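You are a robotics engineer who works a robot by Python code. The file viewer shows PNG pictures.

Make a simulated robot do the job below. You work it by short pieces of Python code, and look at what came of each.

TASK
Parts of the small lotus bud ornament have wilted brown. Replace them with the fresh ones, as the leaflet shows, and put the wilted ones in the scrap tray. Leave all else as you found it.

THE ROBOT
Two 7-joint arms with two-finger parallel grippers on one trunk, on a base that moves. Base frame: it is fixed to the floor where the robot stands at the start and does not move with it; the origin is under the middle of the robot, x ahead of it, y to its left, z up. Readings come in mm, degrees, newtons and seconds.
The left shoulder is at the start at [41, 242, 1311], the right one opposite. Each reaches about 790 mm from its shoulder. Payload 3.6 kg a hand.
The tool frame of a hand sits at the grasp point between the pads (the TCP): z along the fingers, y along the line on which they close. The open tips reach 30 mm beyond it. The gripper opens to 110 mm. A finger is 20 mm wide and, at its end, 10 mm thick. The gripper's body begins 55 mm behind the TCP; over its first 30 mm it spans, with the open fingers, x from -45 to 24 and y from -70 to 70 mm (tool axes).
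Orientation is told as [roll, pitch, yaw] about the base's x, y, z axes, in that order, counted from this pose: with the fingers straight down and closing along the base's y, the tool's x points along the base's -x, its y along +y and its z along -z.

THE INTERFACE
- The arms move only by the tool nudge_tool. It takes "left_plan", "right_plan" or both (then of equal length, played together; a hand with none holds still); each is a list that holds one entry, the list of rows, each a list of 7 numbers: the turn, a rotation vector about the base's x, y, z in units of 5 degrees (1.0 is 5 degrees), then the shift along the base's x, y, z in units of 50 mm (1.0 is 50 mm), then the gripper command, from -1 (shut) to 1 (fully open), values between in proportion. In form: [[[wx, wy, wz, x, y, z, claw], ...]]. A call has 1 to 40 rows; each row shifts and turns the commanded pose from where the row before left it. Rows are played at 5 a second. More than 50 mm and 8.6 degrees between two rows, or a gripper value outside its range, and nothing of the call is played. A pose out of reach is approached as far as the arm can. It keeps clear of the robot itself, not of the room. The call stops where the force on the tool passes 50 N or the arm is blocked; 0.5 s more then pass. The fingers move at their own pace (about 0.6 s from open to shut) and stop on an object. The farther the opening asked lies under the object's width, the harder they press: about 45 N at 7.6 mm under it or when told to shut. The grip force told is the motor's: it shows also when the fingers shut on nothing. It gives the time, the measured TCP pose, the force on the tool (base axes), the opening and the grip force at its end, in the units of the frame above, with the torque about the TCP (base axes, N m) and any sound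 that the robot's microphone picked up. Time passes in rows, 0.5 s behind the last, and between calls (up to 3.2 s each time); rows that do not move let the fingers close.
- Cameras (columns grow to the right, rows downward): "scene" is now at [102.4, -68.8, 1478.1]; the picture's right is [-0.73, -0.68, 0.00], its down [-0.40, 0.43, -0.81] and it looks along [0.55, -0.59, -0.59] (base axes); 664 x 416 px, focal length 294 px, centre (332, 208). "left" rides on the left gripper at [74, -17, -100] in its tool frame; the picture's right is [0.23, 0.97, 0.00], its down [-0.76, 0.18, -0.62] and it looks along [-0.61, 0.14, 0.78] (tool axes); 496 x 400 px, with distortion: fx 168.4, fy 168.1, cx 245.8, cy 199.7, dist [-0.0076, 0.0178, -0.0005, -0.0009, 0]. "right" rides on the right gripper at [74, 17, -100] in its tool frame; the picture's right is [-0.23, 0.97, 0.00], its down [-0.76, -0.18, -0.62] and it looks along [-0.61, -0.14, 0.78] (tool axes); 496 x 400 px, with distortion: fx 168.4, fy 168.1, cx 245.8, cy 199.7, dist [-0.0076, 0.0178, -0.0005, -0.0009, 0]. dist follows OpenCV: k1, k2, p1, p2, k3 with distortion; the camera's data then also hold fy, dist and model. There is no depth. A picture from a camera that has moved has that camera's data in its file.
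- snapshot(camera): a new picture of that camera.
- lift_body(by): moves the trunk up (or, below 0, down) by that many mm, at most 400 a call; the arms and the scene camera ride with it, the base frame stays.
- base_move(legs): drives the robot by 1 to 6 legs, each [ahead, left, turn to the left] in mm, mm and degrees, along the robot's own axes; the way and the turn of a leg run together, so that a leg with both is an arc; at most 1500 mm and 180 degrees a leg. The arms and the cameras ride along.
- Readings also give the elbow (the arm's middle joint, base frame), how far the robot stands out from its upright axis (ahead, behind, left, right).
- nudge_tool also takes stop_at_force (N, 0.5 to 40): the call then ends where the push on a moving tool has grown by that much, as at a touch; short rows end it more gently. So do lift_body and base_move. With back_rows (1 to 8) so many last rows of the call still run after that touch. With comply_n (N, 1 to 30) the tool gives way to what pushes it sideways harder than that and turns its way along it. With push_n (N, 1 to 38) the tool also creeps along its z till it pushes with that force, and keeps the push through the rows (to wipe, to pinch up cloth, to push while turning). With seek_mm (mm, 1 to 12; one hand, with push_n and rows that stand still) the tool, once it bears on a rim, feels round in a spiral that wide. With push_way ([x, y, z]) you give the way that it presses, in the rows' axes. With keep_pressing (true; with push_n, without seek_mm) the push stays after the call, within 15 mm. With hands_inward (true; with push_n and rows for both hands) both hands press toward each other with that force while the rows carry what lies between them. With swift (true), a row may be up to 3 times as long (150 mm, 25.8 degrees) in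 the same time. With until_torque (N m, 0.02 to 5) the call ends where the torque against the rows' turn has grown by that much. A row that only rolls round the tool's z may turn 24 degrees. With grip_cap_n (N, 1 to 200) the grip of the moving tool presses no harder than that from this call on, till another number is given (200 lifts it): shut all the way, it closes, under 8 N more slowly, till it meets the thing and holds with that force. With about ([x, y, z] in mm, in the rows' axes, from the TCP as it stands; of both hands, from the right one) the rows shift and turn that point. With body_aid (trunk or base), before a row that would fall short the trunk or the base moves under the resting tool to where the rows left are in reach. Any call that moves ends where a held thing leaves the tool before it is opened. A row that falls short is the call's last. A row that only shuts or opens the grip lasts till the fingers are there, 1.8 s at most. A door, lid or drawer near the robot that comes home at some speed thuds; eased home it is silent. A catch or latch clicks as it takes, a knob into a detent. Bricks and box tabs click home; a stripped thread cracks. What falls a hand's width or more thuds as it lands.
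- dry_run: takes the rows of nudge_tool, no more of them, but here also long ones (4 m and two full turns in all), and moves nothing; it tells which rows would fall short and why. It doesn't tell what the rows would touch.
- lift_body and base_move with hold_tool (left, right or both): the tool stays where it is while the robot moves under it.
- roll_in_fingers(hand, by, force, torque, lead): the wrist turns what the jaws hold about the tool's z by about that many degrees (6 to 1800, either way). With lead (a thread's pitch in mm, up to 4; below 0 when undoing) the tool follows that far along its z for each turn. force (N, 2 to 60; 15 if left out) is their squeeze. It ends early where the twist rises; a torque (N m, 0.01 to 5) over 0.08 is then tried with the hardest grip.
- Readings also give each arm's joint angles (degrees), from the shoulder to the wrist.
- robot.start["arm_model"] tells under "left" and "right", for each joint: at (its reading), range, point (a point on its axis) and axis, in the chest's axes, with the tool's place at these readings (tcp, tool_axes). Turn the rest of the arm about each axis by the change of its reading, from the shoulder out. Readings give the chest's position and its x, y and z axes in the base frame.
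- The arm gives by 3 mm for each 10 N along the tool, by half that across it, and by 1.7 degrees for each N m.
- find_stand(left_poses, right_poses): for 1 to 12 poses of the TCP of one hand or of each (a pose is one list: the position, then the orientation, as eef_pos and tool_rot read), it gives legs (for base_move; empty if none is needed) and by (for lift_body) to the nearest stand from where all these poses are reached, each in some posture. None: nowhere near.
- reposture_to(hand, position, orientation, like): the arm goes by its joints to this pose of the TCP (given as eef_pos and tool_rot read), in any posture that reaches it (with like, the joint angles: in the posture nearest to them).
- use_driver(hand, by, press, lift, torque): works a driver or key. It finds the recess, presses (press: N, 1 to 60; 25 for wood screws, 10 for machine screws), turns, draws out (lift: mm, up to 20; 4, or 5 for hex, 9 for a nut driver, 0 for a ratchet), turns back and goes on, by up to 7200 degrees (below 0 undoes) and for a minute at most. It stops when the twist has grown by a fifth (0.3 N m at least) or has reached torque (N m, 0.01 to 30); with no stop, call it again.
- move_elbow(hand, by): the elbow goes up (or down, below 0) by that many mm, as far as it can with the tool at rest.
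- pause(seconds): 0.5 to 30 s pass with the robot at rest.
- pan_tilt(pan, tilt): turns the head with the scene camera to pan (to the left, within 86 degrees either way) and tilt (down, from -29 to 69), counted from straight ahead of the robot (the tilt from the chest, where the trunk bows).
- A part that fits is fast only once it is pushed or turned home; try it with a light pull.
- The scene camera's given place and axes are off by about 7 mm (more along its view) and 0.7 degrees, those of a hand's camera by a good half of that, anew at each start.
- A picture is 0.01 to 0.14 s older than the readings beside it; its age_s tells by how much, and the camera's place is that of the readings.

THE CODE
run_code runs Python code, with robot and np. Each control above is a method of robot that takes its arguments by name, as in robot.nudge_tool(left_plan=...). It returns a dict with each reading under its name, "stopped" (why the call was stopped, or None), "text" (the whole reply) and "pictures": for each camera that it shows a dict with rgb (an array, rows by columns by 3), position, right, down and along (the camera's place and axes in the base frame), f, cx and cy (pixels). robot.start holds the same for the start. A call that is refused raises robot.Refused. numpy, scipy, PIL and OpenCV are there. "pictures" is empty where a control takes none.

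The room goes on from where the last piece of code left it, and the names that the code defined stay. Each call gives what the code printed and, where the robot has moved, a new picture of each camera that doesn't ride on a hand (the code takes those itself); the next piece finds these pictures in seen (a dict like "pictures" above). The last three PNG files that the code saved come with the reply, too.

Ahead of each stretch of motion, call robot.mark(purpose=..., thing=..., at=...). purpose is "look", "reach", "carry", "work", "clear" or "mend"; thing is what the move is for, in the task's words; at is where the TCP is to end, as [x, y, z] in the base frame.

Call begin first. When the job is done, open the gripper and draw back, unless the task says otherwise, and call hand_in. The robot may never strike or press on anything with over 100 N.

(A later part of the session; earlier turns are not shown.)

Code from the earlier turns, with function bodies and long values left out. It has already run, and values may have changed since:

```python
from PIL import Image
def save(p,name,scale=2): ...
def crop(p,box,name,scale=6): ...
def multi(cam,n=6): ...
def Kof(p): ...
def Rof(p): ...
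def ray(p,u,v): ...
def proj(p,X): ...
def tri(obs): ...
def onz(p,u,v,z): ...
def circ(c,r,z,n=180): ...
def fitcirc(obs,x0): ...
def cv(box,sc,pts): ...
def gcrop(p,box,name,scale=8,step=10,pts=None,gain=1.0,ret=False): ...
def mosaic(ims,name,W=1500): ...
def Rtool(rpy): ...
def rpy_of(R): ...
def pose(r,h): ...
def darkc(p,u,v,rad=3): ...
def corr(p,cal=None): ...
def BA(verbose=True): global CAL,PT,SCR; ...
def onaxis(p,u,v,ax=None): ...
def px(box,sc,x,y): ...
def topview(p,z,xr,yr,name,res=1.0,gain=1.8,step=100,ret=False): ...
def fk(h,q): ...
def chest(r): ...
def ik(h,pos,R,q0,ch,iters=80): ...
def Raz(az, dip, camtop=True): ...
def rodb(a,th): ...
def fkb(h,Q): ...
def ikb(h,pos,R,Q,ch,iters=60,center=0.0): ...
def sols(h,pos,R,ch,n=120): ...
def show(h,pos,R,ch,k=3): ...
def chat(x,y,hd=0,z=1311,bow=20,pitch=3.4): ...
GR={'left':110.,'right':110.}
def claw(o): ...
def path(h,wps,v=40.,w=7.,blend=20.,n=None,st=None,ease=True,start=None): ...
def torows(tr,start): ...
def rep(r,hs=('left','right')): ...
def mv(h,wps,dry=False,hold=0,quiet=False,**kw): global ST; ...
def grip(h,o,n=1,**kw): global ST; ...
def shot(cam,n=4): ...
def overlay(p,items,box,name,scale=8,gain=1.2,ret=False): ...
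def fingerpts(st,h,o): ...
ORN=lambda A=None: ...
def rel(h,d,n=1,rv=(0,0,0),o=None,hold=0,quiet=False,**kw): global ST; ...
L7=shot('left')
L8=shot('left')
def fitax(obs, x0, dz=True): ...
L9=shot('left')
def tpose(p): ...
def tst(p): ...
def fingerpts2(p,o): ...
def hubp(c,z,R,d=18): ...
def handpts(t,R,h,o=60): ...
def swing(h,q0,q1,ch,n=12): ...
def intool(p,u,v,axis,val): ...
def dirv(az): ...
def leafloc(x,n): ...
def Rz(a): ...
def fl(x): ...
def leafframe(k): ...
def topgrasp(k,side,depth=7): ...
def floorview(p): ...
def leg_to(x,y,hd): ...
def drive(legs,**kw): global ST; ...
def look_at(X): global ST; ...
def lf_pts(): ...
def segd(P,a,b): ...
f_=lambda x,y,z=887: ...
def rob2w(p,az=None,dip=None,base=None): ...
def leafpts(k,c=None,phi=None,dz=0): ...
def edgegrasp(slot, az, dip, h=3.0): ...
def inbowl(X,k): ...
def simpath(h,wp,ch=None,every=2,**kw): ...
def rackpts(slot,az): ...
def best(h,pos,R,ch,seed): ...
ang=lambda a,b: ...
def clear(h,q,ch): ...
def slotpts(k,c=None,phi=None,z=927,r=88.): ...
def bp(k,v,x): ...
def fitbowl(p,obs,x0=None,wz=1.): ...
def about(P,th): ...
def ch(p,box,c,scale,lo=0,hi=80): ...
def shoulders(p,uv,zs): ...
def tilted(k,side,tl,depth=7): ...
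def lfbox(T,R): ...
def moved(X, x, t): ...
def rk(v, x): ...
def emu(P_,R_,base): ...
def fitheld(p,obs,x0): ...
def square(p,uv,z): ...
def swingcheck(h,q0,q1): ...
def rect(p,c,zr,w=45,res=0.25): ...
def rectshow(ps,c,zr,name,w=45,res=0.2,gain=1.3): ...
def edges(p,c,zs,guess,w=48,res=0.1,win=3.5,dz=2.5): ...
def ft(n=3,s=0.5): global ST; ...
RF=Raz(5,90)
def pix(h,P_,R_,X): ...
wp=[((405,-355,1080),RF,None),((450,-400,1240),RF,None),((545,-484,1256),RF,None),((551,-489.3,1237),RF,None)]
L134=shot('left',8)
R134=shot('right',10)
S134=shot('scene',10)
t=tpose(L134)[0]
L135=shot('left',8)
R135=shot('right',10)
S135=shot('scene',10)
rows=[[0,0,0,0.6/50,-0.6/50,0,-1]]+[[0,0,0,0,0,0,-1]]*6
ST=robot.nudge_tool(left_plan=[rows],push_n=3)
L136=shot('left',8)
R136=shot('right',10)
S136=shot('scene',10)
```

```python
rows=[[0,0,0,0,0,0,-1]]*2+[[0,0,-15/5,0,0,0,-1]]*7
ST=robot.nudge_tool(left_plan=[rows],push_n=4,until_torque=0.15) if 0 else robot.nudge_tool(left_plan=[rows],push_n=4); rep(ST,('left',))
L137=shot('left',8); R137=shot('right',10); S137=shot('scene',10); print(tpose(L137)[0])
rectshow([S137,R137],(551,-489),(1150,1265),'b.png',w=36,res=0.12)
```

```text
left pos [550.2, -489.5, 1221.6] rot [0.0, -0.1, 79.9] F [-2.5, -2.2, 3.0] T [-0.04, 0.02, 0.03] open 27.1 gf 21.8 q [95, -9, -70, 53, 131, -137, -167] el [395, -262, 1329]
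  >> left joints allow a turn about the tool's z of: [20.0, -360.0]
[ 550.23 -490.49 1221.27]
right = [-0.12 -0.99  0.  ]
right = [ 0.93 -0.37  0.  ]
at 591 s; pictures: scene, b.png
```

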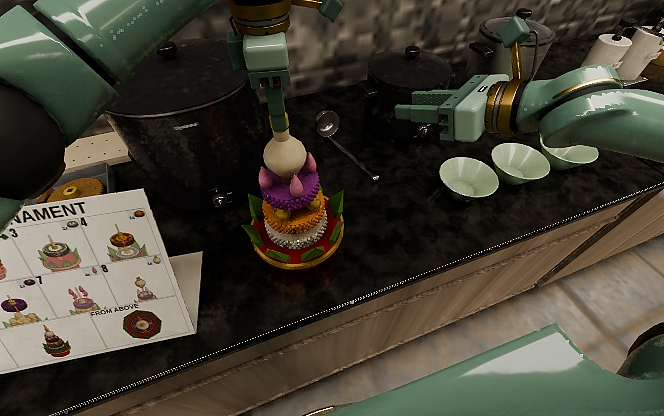

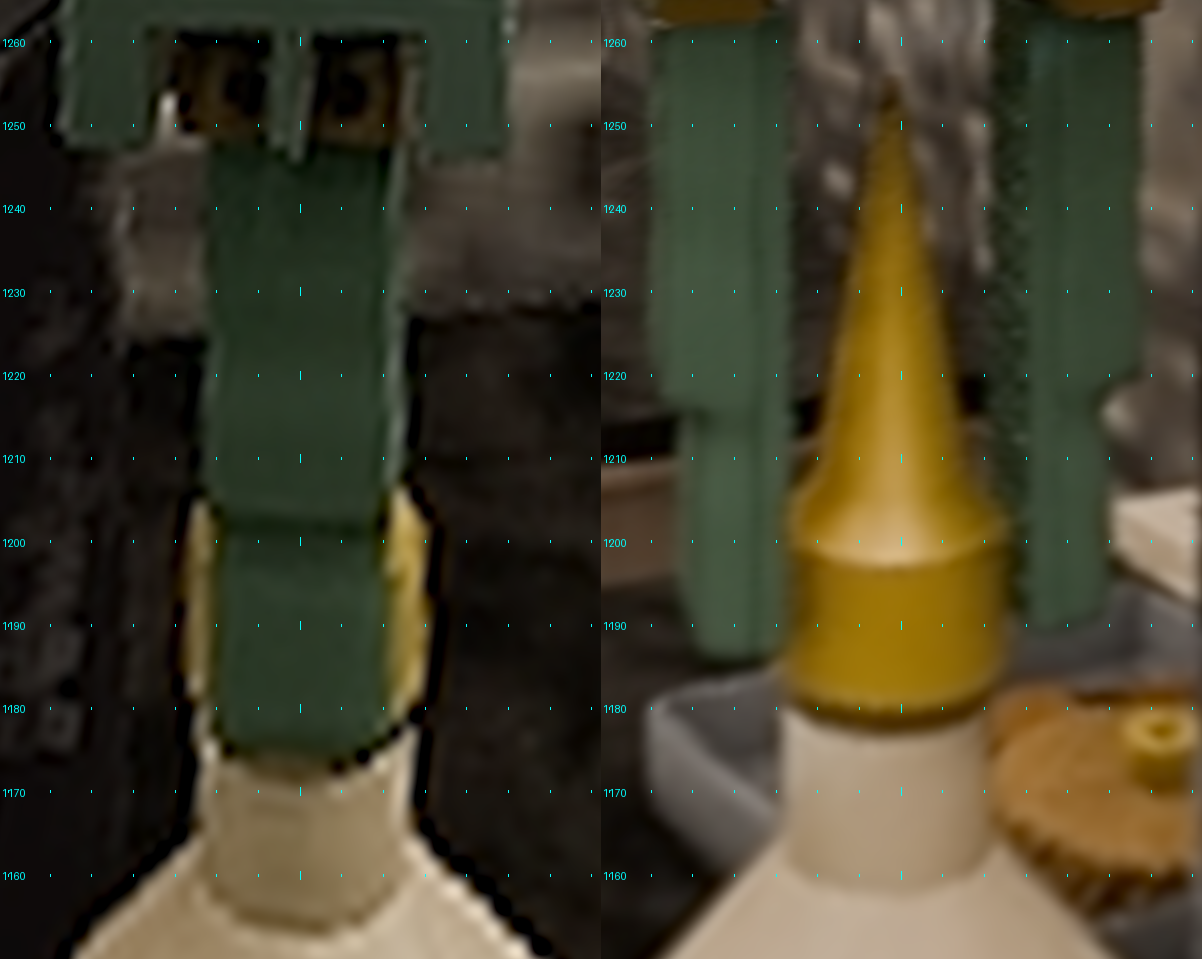

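```python
rel('left',[-0.4,-0.4,0],n=1)
ST=robot.roll_in_fingers(hand='left',by=1800,force=25,lead=1.25,torque=0.07); rep(ST,('left',)); print(ST['time'])
L138=shot('left',8); R138=shot('right',10); S138=shot('scene',10); print(tpose(L138)[0])
rectshow([S138,R138],(551,-489),(1150,1265),'b.png',w=36,res=0.12)
overlay(S138,[leafpts(k) for k in (0,2,3,4,6)],(230,110,370,290),'a.png',6)
```

```text
left pos [550.2, -489.5, 1221.6] rot [0.1, -0.1, 79.9] F [-0.9, -0.3, 0.7] T [-0.04, 0.02, -0.01] open 27.1 gf 21.7 q [95, -9, -70, 53, 131, -137, -167] el [395, -259, 1332]
  >> left joints allow a turn about the tool's z of: [20.0, -360.0]
left pos [550.0, -489.9, 1218.4] rot [-0.5, -0.3, 79.7] F [-0.7, 0.4, -0.1] T [-0.03, 0.0, -0.03] open 41.6 gf 0.0 q [87, -13, -53, 55, 127, -157, -154] el [392, -277, 1297]
  >> fingers rolled: 1080.0
  >> strokes: 7
656.0
[ 548.34 -490.28 1218.68]
right = [-0.13 -0.99  0.  ]
right = [ 0.93 -0.37  0.  ]
at 656 s; pictures: scene, b.png, a.png
```

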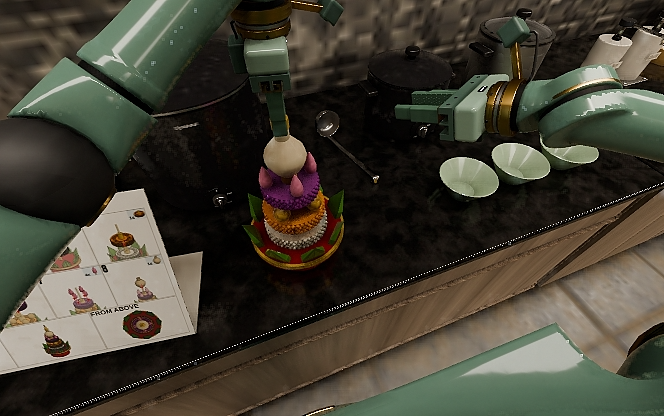

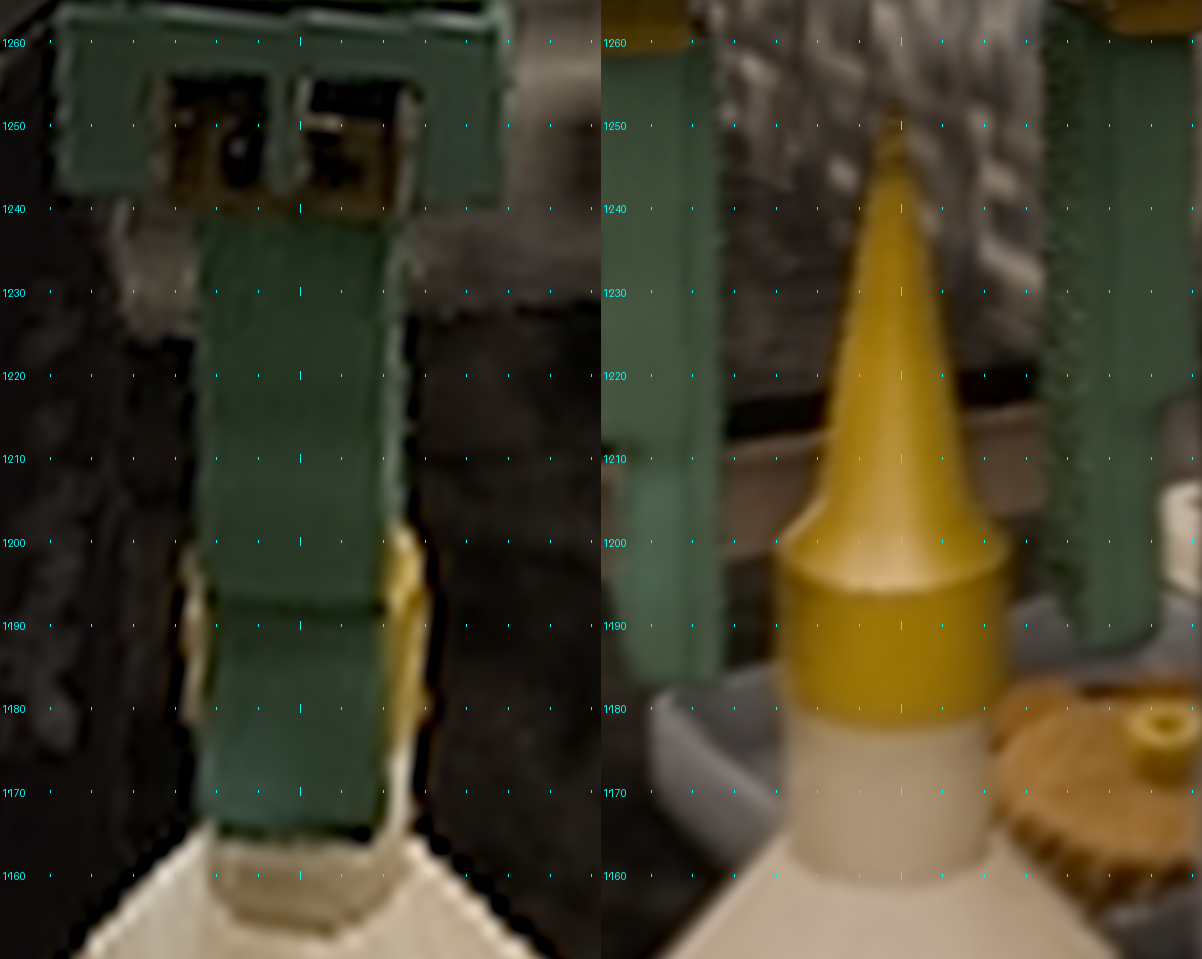

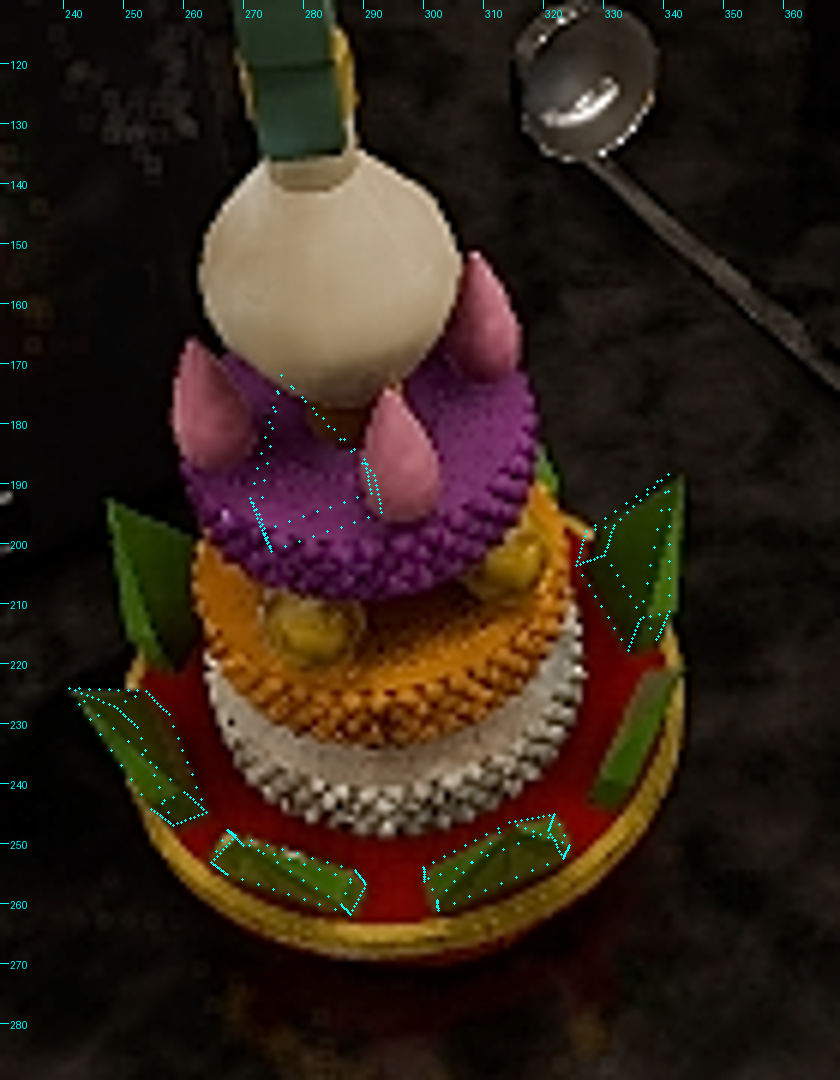

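```python
print(ST['stopped'], [l for l in ST['text'].split('\n') if not l.startswith(('left_','right_'))])
ST=robot.roll_in_fingers(hand='left',by=720,force=25,lead=1.25,torque=0.07); rep(ST,('left',)); print(ST['time'])
L139=shot('left',8); R139=shot('right',10); S139=shot('scene',10); print(tpose(L139)[0])
rectshow([S139,R139],(551,-489),(1150,1265),'b.png',w=36,res=0.12)
overlay(S139,[leafpts(k) for k in (2,3,4,6)],(230,110,370,290),'a.png',6)
```

```text
None ['time: 656.0', 'trunk travel left (down, up): [-426.0, 337.0]', 'robot x, y, heading: [48.9, -420.4, -0.5]', 'stands out: [561.0, 317.0, 306.0, 622.0]', 'chest position: [68.6, -421.0, 1313.0]', 'chest axes: [[0.9982, -0.0088, -0.0589], [0.0088, 1.0, 0.0002], [0.0589, -0.0008, 0.9983]]', 'head pan, tilt: [-18.5, 50.8]', 'fingers rolled: 1080.0', 'strokes: 7']
STOPPED: the twist at the wrist rose to the torque asked for
left pos [550.1, -488.9, 1216.9] rot [-0.1, 0.8, -114.3] F [-0.3, 0.7, -0.1] T [0.02, -0.01, -0.01] open 42.7 gf 0.1 q [104, -8, -87, 54, 138, -121, -10] el [393, -251, 1370]
  >> fingers rolled: 233.0
  >> strokes: 4
  >> stopped: the twist at the wrist rose to the torque asked for
686.7
[ 549.99 -489.04 1217.3 ]
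right = [-0.13 -0.99  0.  ]
right = [ 0.93 -0.37  0.  ]
at 687 s; pictures: scene, b.png, a.png
```

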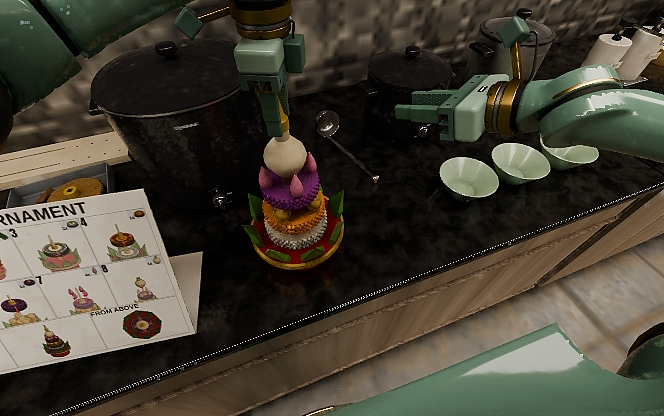

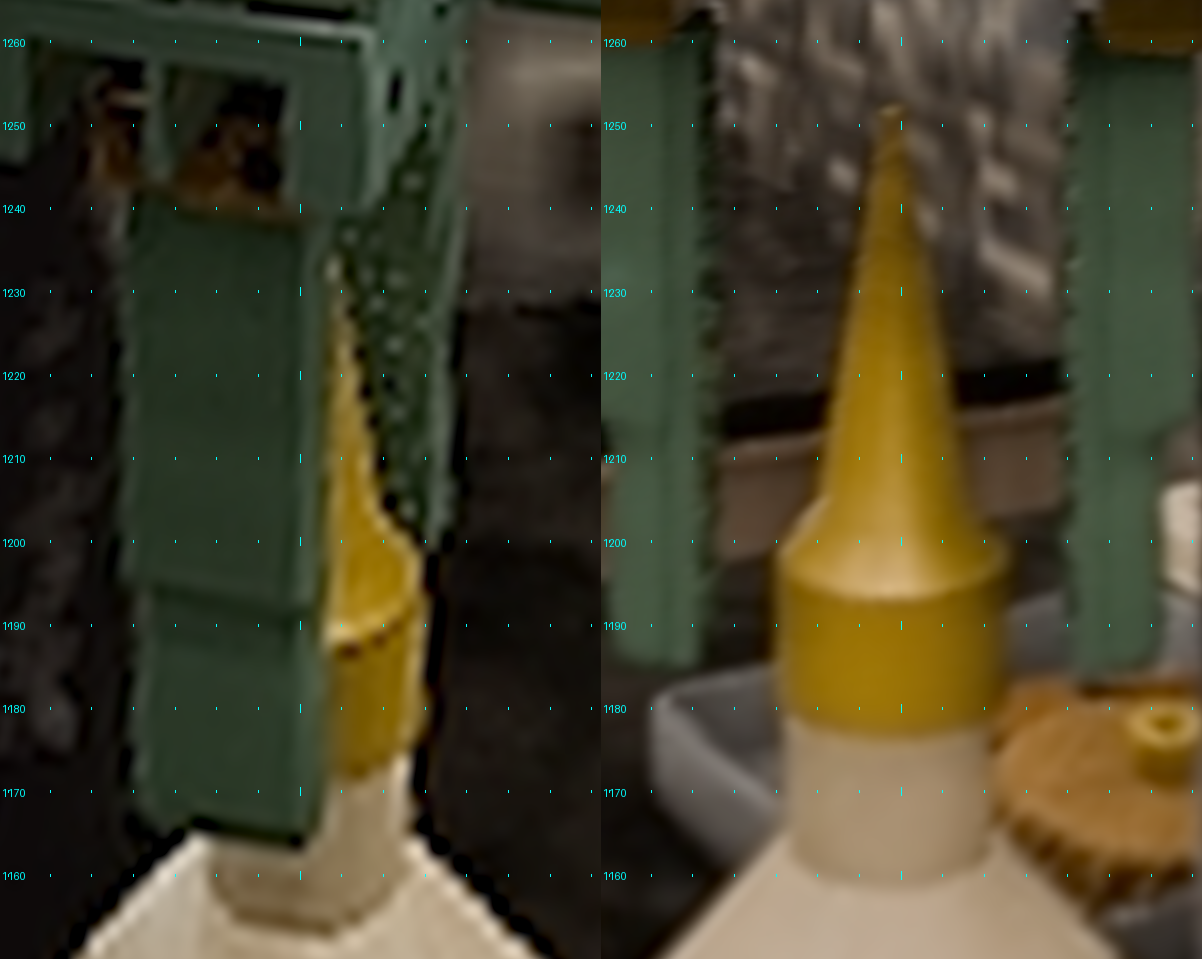

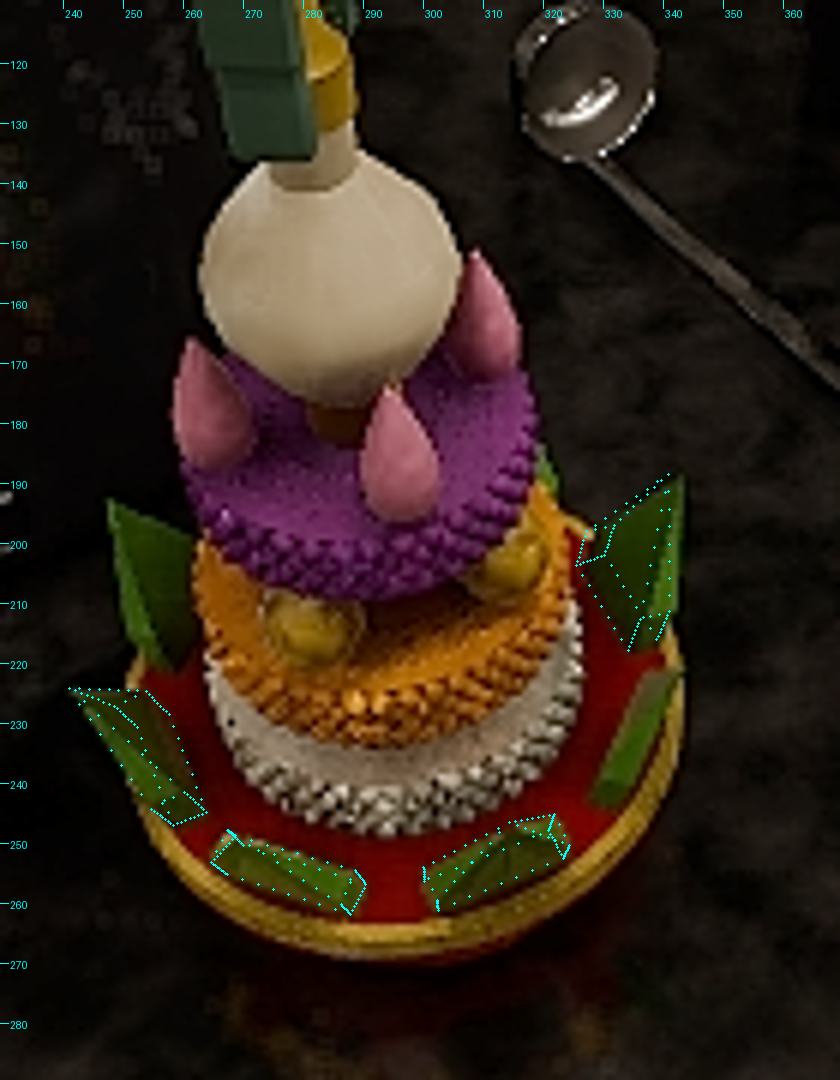

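```python
print(GR)
print(pose(ST,'left'), pose(ST,'right'))
pR=shot('right',141); pS=shot('scene',141); pL=shot('left',141)
```

```text
{'left': np.float64(0.0), 'right': 40}
(array([ 550.1, -488.9, 1216.9]), array([[ 0.41,  0.91,  0.  ],
       [ 0.91, -0.41,  0.01],
       [ 0.01, -0.  , -1.  ]])) (array([ 499.3, -704.7, 1204.9]), array([[ 0.29,  0.5 ,  0.82],
       [ 0.17, -0.87,  0.47],
       [ 0.94,  0.  , -0.34]]))
at 687 s; pictures: none, as the robot has not moved
```

```python
GR['left']=43
names=[k for k,v in globals().items() if isinstance(v,dict) and 'rgb' in v]
print(names)
Image.fromarray(np.asarray(pR['rgb']).clip(0,255).astype(np.uint8)).resize((992,800),Image.LANCZOS).save('R141.png')
Image.fromarray(np.asarray(pS['rgb']).clip(0,255).astype(np.uint8)).resize((1328,832),Image.LANCZOS).save('S141.png')
rectshow([pR,pS],(551,-489),(1150,1275),'rect141.png',w=40,res=0.15)
```

```text
['p', 'S0', 'L0', 'R0', 'S1', 'S2', 'L2', 'L3', 'S3', 'L4', 'L5', 'S5', 'L6', 'L7', 'S7', 'L8', 'S8', 'L9', 'L10', 'S10', 'L11', 'S11', 'L12', 'S12', 'L13', 'S13', 's_', 'l_', 'L14', 'S15', 'R15', 'L15', 'L16', 'L17', 'S18', 'L18', 'R19', 'S19', 'L19', 'R20', 'L20', 'R21', 'R22', 'R23', 'S23', 'L23', 'R24', 'R25', 'R26', 'L26', 'R27', 'R28', 'R29', 'R30', 'S30', 'L30', 'R31', 'L32', 'R32', 'S32', 'L33', 'L34', 'L35', 'S36', 'L36', 'S37', 'L37', 'L38', 'S38', 'L39', 'S40', 'S41', 'L41', 'L42', 'L43', 'L44', 'L45', 'S45', 'L46', 'S46', 'R46', 'S47', 'L47', 'L48', 'L49', 'L50', 'L51', 'L52', 'L53', 'S54', 'L54', 'L55', 'cl4', 'L56', 'L57', 'L58', 'L59', 'L60', 'S60', 'L61', 'S61', 'L62', 'L63', 'R64', 'R65', 'R66', 'R67', 'pc', 'R68', 'S68', 'R69', 'L69', 'R70', 'S71', 'S72', 'L72', 'L73', 'L74', 'L75', 'L76', 'L77', 'L78', 'S78', 'L80', 'L81', 'L82', 'L83', 'L84', 'R85', 'R86',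 'R87', 'p87', 'R88', 'p88', 'R89', 'S90', 'R90', 'L91', 'L92', 'L93', 'S93', 'L94', 'L95', 'L96', 'L97', 'S98', 'L99', 'L100', 'L101', 'S102', 'L102', 'R103', 'R104', 'R105', 'R106', 'L106', 'S106', 'R107', 'R108', 'R109', 'L109', 'R110', 'S110', 'R111', 'R112', 'R113', 'L113', 'S113', 'R114', 'R115', 'R116', 'S116', 'R117a', 'R117', 'R118', 'R119', 'L119', 'S119', 'R120', 'R121', 'R122', 'S122', 'R123', 'R124', 'R125', 'L125', 'S125', 'L126', 'S126', 'L127', 'S127', 'R127', 'L128', 'S128', 'R128', 'L129', 'S129', 'R130', 'L131', 'R131', 'S131', 'L132', 'L133', 'L134', 'R134', 'S134', 'L135', 'R135', 'S135', 'L136', 'R136', 'S136', 'L137', 'R137', 'S137', 'L138', 'R138', 'S138', 'L139', 'R139', 'S139', 'pR', 'pS', 'pL']
right = [ 0.93 -0.37  0.  ]
right = [-0.13 -0.99  0.  ]
at 687 s; pictures: R141.png, S141.png, rect141.png
```

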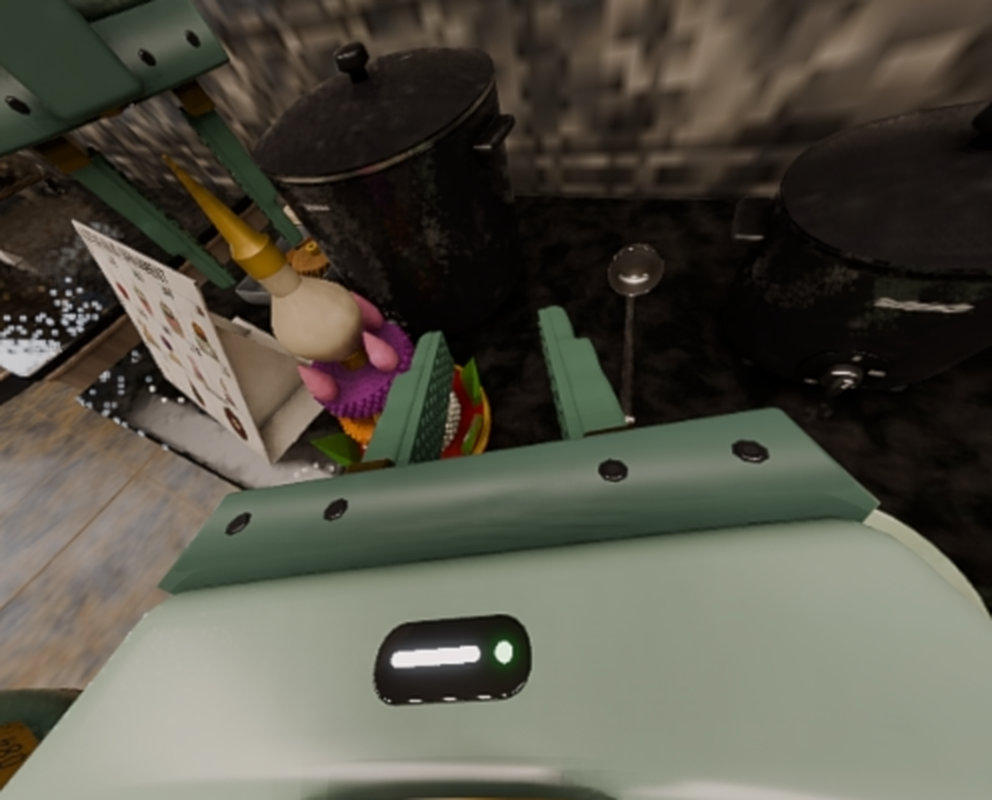

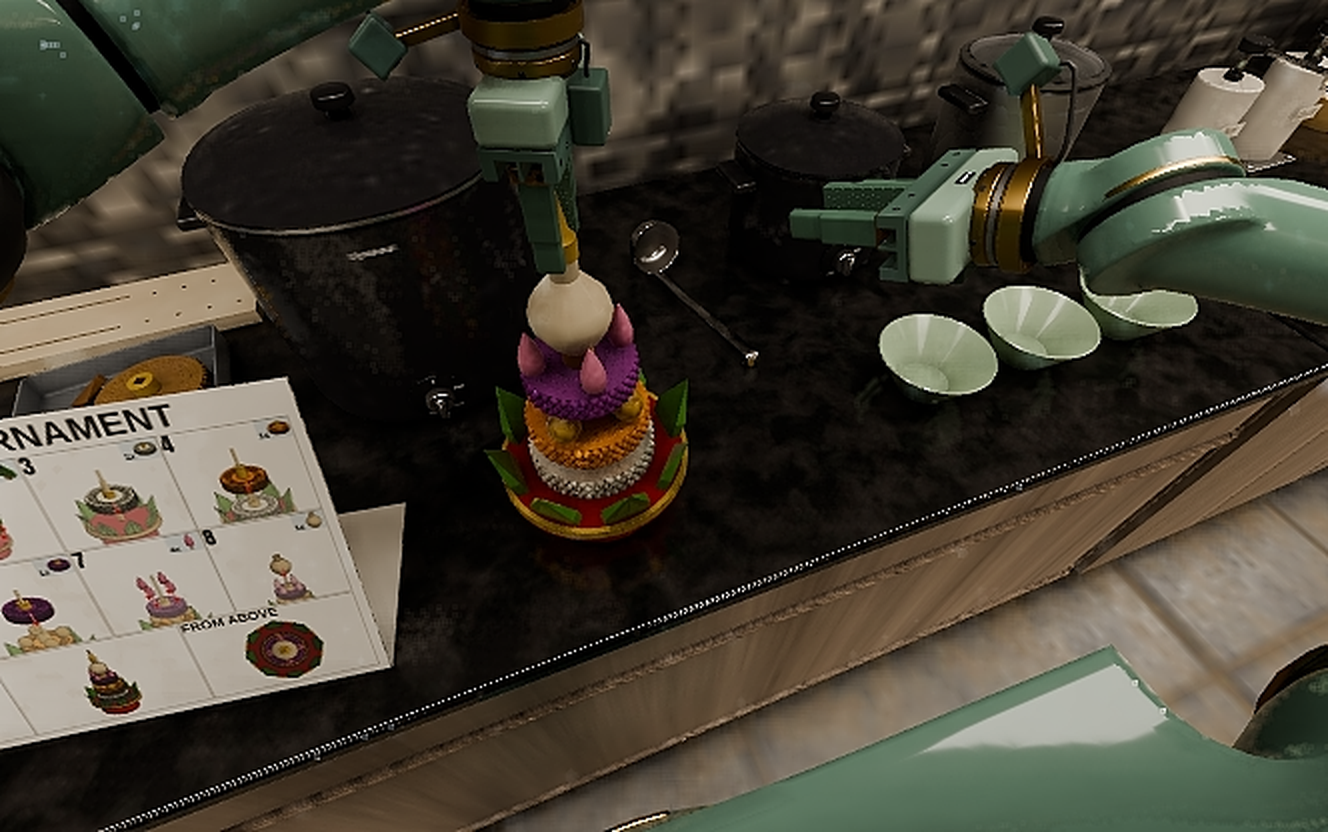

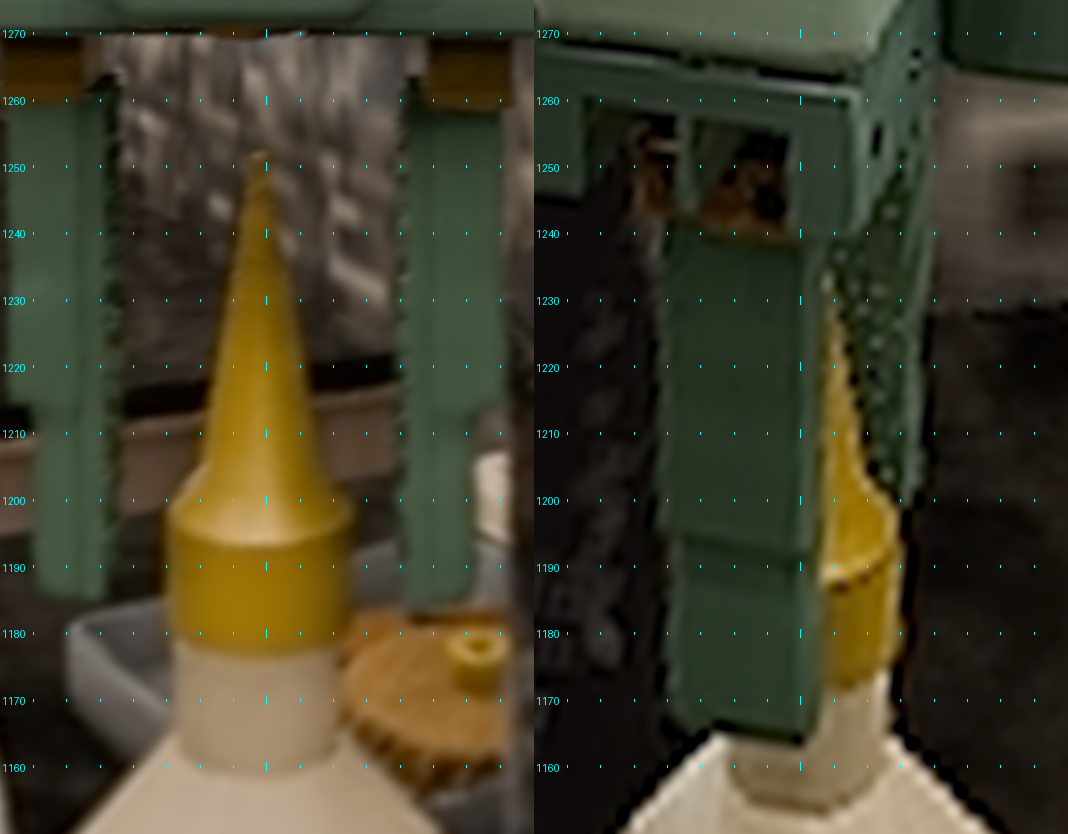

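```python
for k in ['L5','L6','L7','L8','L9','L10','S5','S7','S8','R137','R138','R139']:
    p=globals()[k]; print(k,np.round(p['position'],0),np.round(p['along'],2))
rectshow([L7,L8,L9],(553,-486),(1150,1275),'rectOld.png',w=35,res=0.15)
rectshow([R137,R138,R139],(551,-489),(1150,1275),'rectNew.png',w=35,res=0.15)
```

```text
L5 [ 434. -487. 1292.] [ 0.84  0.   -0.54]
L6 [ 434. -488. 1289.] [ 0.85  0.   -0.52]
L7 [ 447. -544. 1292.] [ 0.74  0.42 -0.53]
L8 [ 448. -544. 1290.] [ 0.73  0.43 -0.53]
L9 [ 474. -500. 1313.] [ 0.62  0.09 -0.78]
L10 [ 624. -479. 1321.] [-0.61 -0.09 -0.79]
S5 [ 128. -442. 1467.] [ 0.72 -0.19 -0.67]
S7 [ 126. -442. 1467.] [ 0.72 -0.19 -0.67]
S8 [ 182. -441. 1467.] [ 0.72 -0.19 -0.67]
R137 [ 447. -752. 1308.] [ 0.39  0.39 -0.84]
R138 [ 448. -752. 1309.] [ 0.39  0.39 -0.84]
R139 [ 448. -752. 1309.] [ 0.39  0.39 -0.84]
right = [ 0.47 -0.88  0.  ]
right = [ 0.47 -0.88  0.  ]
right = [ 0.17 -0.99  0.  ]
right = [ 0.93 -0.37  0.  ]
right = [ 0.93 -0.37  0.  ]
right = [ 0.93 -0.37  0.  ]
at 687 s; pictures: rectOld.png, rectNew.png
```

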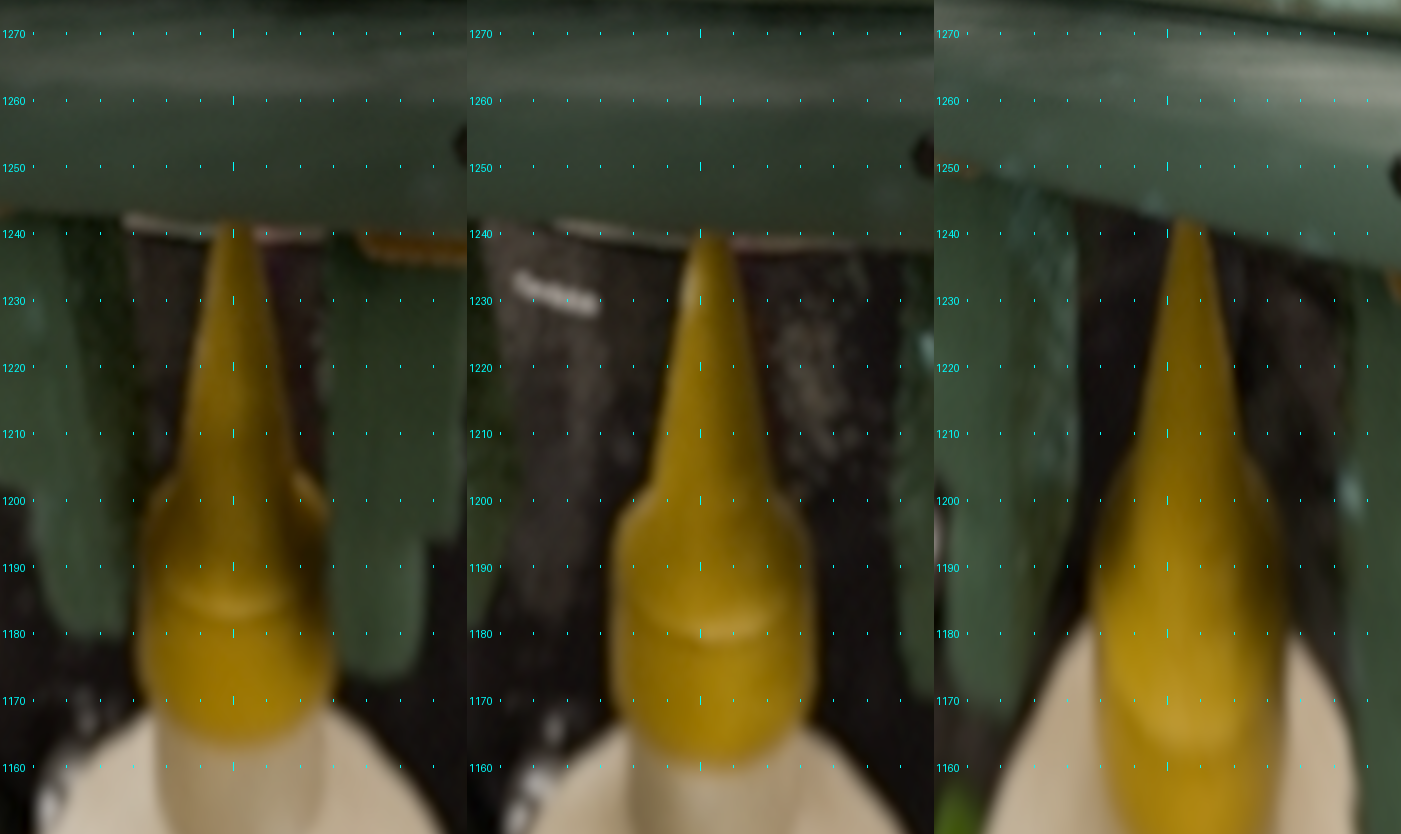

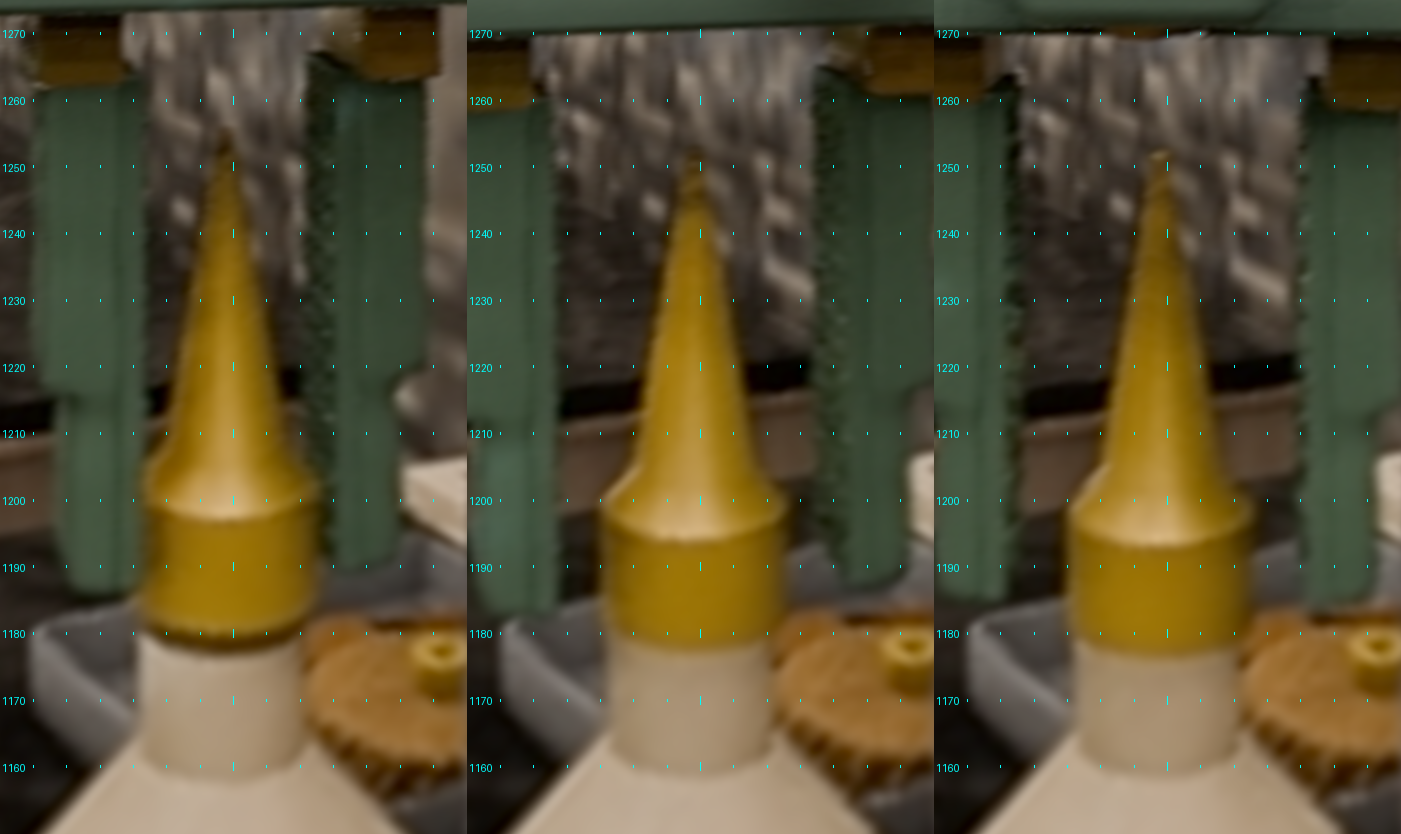

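```python
robot.mark(purpose='work',thing='gold finial of the lotus bud ornament',at=[550,-489,1217])
r=grip('left',0,grip_cap_n=25)
print(r['text'][:700])
r=rel('left',(0,0,0),n=7,rv=(0,0,-14),until_torque=0.12)
print(r['text'][:900])
R142=shot('right',4); S142=shot('scene',4)
def side(ps,box,name,sc):
    ims=[Image.fromarray(np.asarray(p['rgb']).clip(0,255).astype(np.uint8)).crop(box).resize(((box[2]-box[0])*sc,(box[3]-box[1])*sc),Image.LANCZOS) for p in ps]
    im=Image.new('RGB',(sum(i.width for i in ims),ims[0].height)); x=0
    for i in ims: im.paste(i,(x,0)); x+=i.width
    im.save(name)
side([pS,S142],(230,100,360,280),'cmpS.png',5)
rectshow([pR,R142],(551,-489),(1100,1275),'cmpR.png',w=50,res=0.2)
```

```text
left pos [551.1, -489.8, 1218.1] rot [-0.2, 0.8, -114.3] F [3.3, -2.5, 1.0] T [-0.03, -0.15, 0.02] open 27.4 gf 26.4 q [104, -7, -87, 54, 138, -121, -10] el [392, -250, 1367]
  >> left joints allow a turn about the tool's z of: [190.0, -200.0]
time: 688.4
left_eef_pos: [551.1, -489.8, 1218.1]
left_tool_rot: [-0.2, 0.8, -114.3]
left_force: [3.3, -2.5, 1.0]
left_mean force: [0.81, -0.46, 0.1]
left_wrist_torque: [-0.03, -0.15, 0.02]
left_opening: 27.4
left_grasp_force: 26.4
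left_joint angles: [103.8, -7.3, -87.2, 54.0, 138.4, -120.8, -10.3]
left_elbow: [392.2, -250.0, 1367.2]
right_eef_pos: [499.3, -704.5, 1203.9]
right_tool_rot: [0.1, 70.0, -150.0]
right_force: [0.1, -0.1, 0.2]
right_mean force: [0.07, -0.1, -0.2]
right_wrist_torque: [0.02, 0.0, -0.02]
right_opening: 39.7
right_grasp_force: 0.0
right_joint angles: [7.2, 82.4, -9.2, 133.7, 56.4, -29.4, -138.4]
right_elbow: [115.8, -969.9, 1267.1]
left joints allow a turn about the to
STOPPED: stopped in row 3 (left hand): the torque grew by the amount asked; the commanded pose is now the measured one
left pos [551.1, -489.8, 1218.1] rot [-0.2, 0.6, -117.4] F [1.7, 0.9, -0.1] T [-0.04, -0.1, -0.09] open 27.4 gf 26.3 q [103, -8, -86, 54, 138, -121, -13] el [390, -255, 1364]
  >> left joints allow a turn about the tool's z of: [180.0, -200.0]
  >> stopped in row 3 (left hand): the torque grew by the amount asked; the commanded pose is now the measured one
time: 689.5
left_eef_pos: [551.1, -489.8, 1218.1]
left_tool_rot: [-0.2, 0.6, -117.4]
left_force: [1.7, 0.9, -0.1]
left_wrist_torque: [-0.04, -0.1, -0.09]
left_opening: 27.4
left_grasp_force: 26.3
left_joint angles: [103.3, -7.5, -86.5, 53.7, 137.9, -121.4, -13.1]
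left_elbow: [389.8, -254.6, 1364.4]
right_eef_pos: [500.3, -704.4, 1205.2]
right_tool_rot: [0.2, 70.0, -149.9]
right_force: [-1.3, -0.4, 0.0]
right_wrist_torque: [0.02, -0.02, 0.0]
right_opening: 39.7
right_grasp_force: 0.1
right_joint angles: [7.2, 82.4, -9.2, 133.7, 56.4, -29.4, -138.4]
right_elbow: [115.8, -969.9, 1267.1]
left joints allow a turn about the tool's z of: [180.0, -200.0]
trunk travel left (down, up): [-426.0, 337.0]
robot x, y, heading: [48.9, -420.3, -0.5]
stands out: [563.0, 317.0, 301.0, 622.0]
chest position: [70.5, -421.1, 1313.2]
chest axes: [[0.9982, -0.0086, -0.0593], [0.0087, 1.0, 0.0003], [0.0593, -0.0
right = [ 0.93 -0.37  0.  ]
right = [ 0.93 -0.37  0.  ]
at 689 s; pictures: scene, cmpS.png, cmpR.png
```

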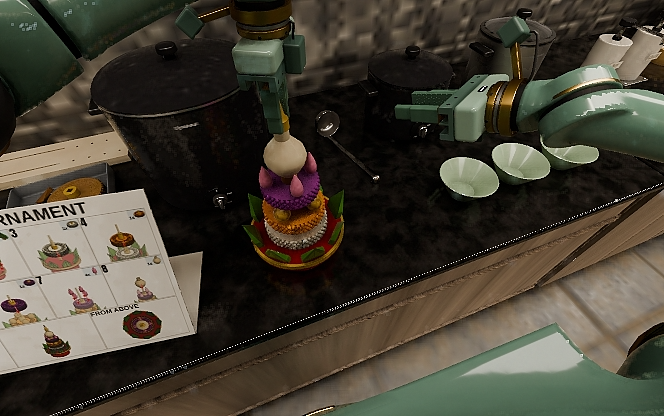

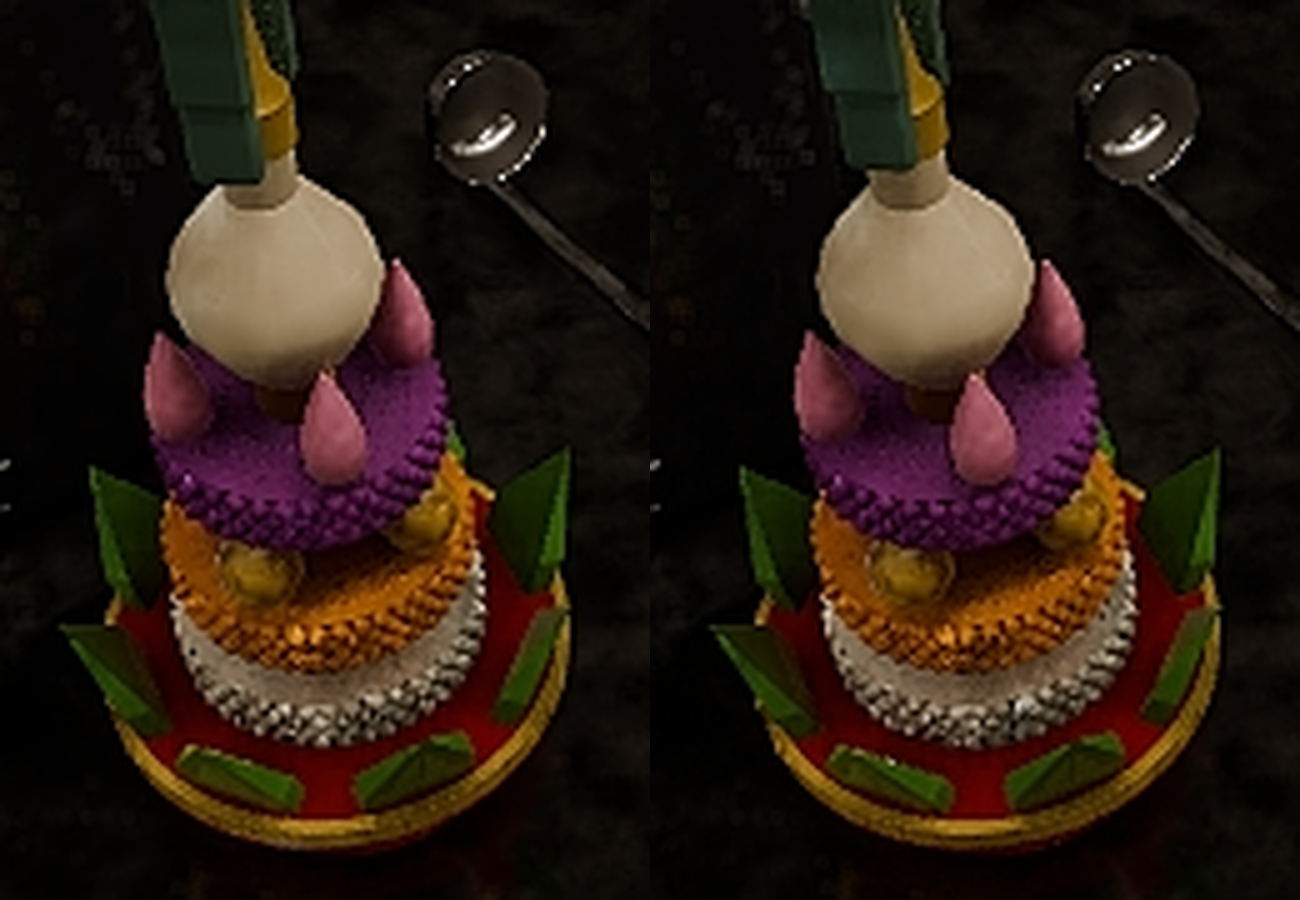

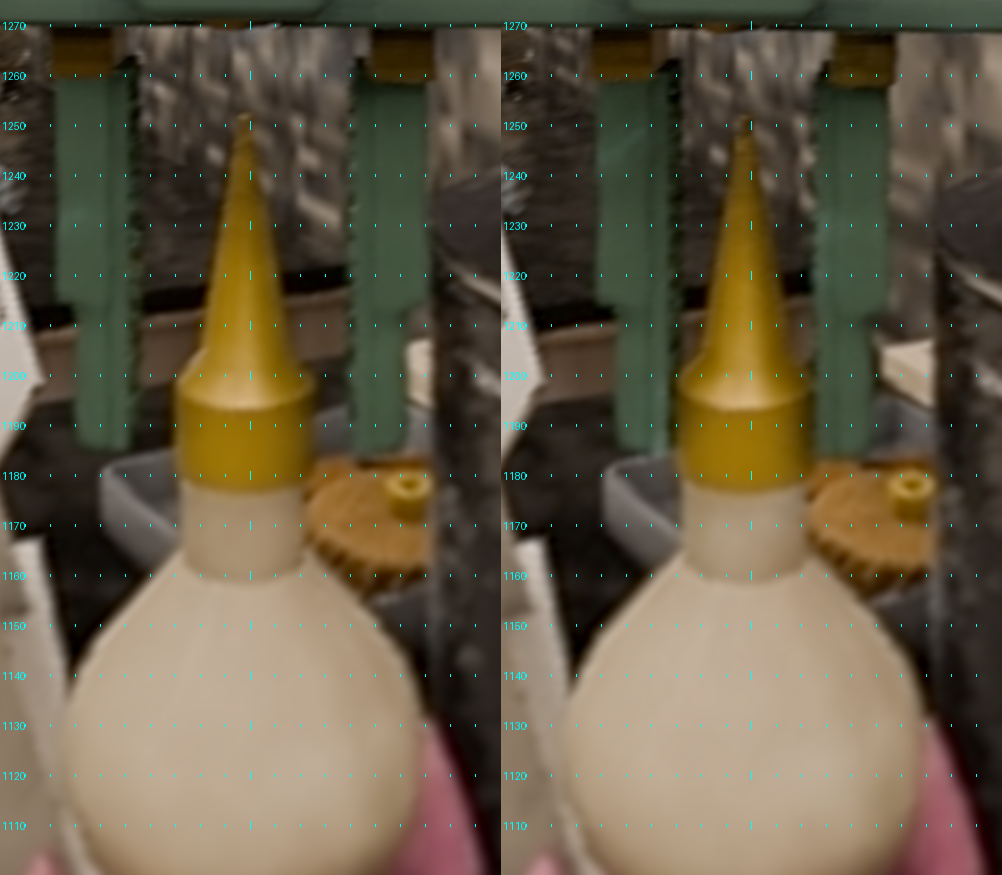

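```python
t,R=pose(ST,'left'); xt=R[:,0].copy(); xt[2]=0; xt/=np.linalg.norm(xt); print(xt)
wpL=[(t+xt*45+[0,0,22],None,None),(t+xt*90+[-25,0,40],None,None),(np.array([440,-250,1255.]),None,None)]
r=mv('left',wpL,dry=True)
tr_,Rr=pose(ST,'right'); print(tr_,Rr[:,2])
r=mv('right',[(tr_-Rr[:,2]*110*np.array([1,1,0])+[0,0,25],None,None)],dry=True)
```

```text
[0.46 0.89 0.  ]
9 rows: every row is in reach
[ 500.3 -704.4 1205.2] [ 0.81  0.47 -0.34]
5 rows: every row is in reach
at 689 s; pictures: scene
```

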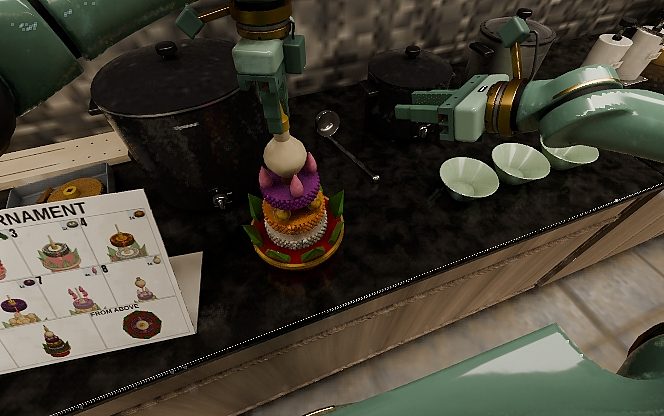

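```python
def ray_(p,u,v):
    if p['cam']=='scene':
        x,y=(u-p['cx'])/p['f'],(v-p['cy'])/p['f']
    else:
        K=np.array([[168.4,0,245.8],[0,168.1,199.7],[0,0,1]]); import cv2
        x,y=cv2.undistortPoints(np.array([[[u,v]]],float),K,np.array([-0.0076,0.0178,-0.0005,-0.0009,0]))[0,0]
    d=np.array(p['along'])+x*np.array(p['right'])+y*np.array(p['down']); return np.array(p['position'],float),d/np.linalg.norm(d)
def tri_(rs):
    A=sum(np.eye(3)-np.outer(d,d) for o,d in rs); b=sum((np.eye(3)-np.outer(d,d))@o for o,d in rs); return np.linalg.solve(A,b)
kn=tri_([ray_(pS,331/2,97/2),ray_(pR,351/2,56/2)]); print('knob',kn.round())
for z in (kn[2]-60,kn[2]-45):
    for uv in [(300,233),(400,215),(470,185),(215,220)]:
        o,d=ray_(pS,uv[0]/2,uv[1]/2); print(uv,(o+d*(z-o[2])/d[2]).round())
simpath('left',wpL,every=1)
```

```text
knob [ 872. -333. 1203.]
(300, 233) [ 719. -285. 1143.]
(400, 215) [ 720. -373. 1143.]
(470, 185) [ 753. -443. 1143.]
(215, 220) [ 768. -208. 1143.]
(300, 233) [ 692. -293. 1158.]
(400, 215) [ 693. -377. 1158.]
(470, 185) [ 725. -444. 1158.]
(215, 220) [ 739. -219. 1158.]
[ 559. -474. 1227.] [104, -6, -86, 53, 139, -123, -14] [0.] {'lf': [308, 300, 242, 207], 'rod': [220, 133, 87, 41], 'el': [393, -243, 1371]}
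[ 569. -441. 1243.] [105, -1, -86, 56, 141, -125, -15] [0.] {'lf': [315, 305, 223, 185], 'rod': [243, 157, 103, 56], 'el': [396, -218, 1379]}
[ 562. -407. 1255.] [107, 6, -86, 64, 144, -126, -13] [0.] {'lf': [324, 313, 204, 167], 'rod': [263, 180, 119, 76], 'el': [396, -179, 1387]}
[ 540. -376. 1257.] [108, 14, -86, 76, 146, -126, -9] [0.] {'lf': [332, 320, 186, 154], 'rod': [276, 198, 127, 95], 'el': [392, -136, 1391]}
[ 516. -345. 1257.] [108, 21, -86, 87, 147, -125, -6] [0.] {'lf': [341, 327, 173, 147], 'rod': [291, 219, 138, 122], 'el': [383, -96, 1392]}
[ 491. -315. 1256.] [109, 28, -87, 97, 148, -124, -4] [0.] {'lf': [352, 335, 168, 133], 'rod': [311, 245, 158, 154], 'el': [370, -59, 1393]}
[ 467. -284. 1256.] [110, 35, -87, 105, 150, -124, -2] [0.] {'lf': [365, 343, 173, 129], 'rod': [334, 273, 184, 181], 'el': [353, -25, 1393]}
[ 449. -261. 1255.] [111, 40, -87, 111, 151, -124, -2] [0.] {'lf': [376, 350, 182, 134], 'rod': [353, 297, 206, 203], 'el': [337, -1, 1392]}
[ 440. -250. 1255.] [111, 43, -87, 113, 151, -124, -2] [0.] {'lf': [382, 353, 187, 138], 'rod': [362, 308, 217, 214], 'el': [329, 10, 1391]}
at 689 s; pictures: none, as the robot has not moved
```

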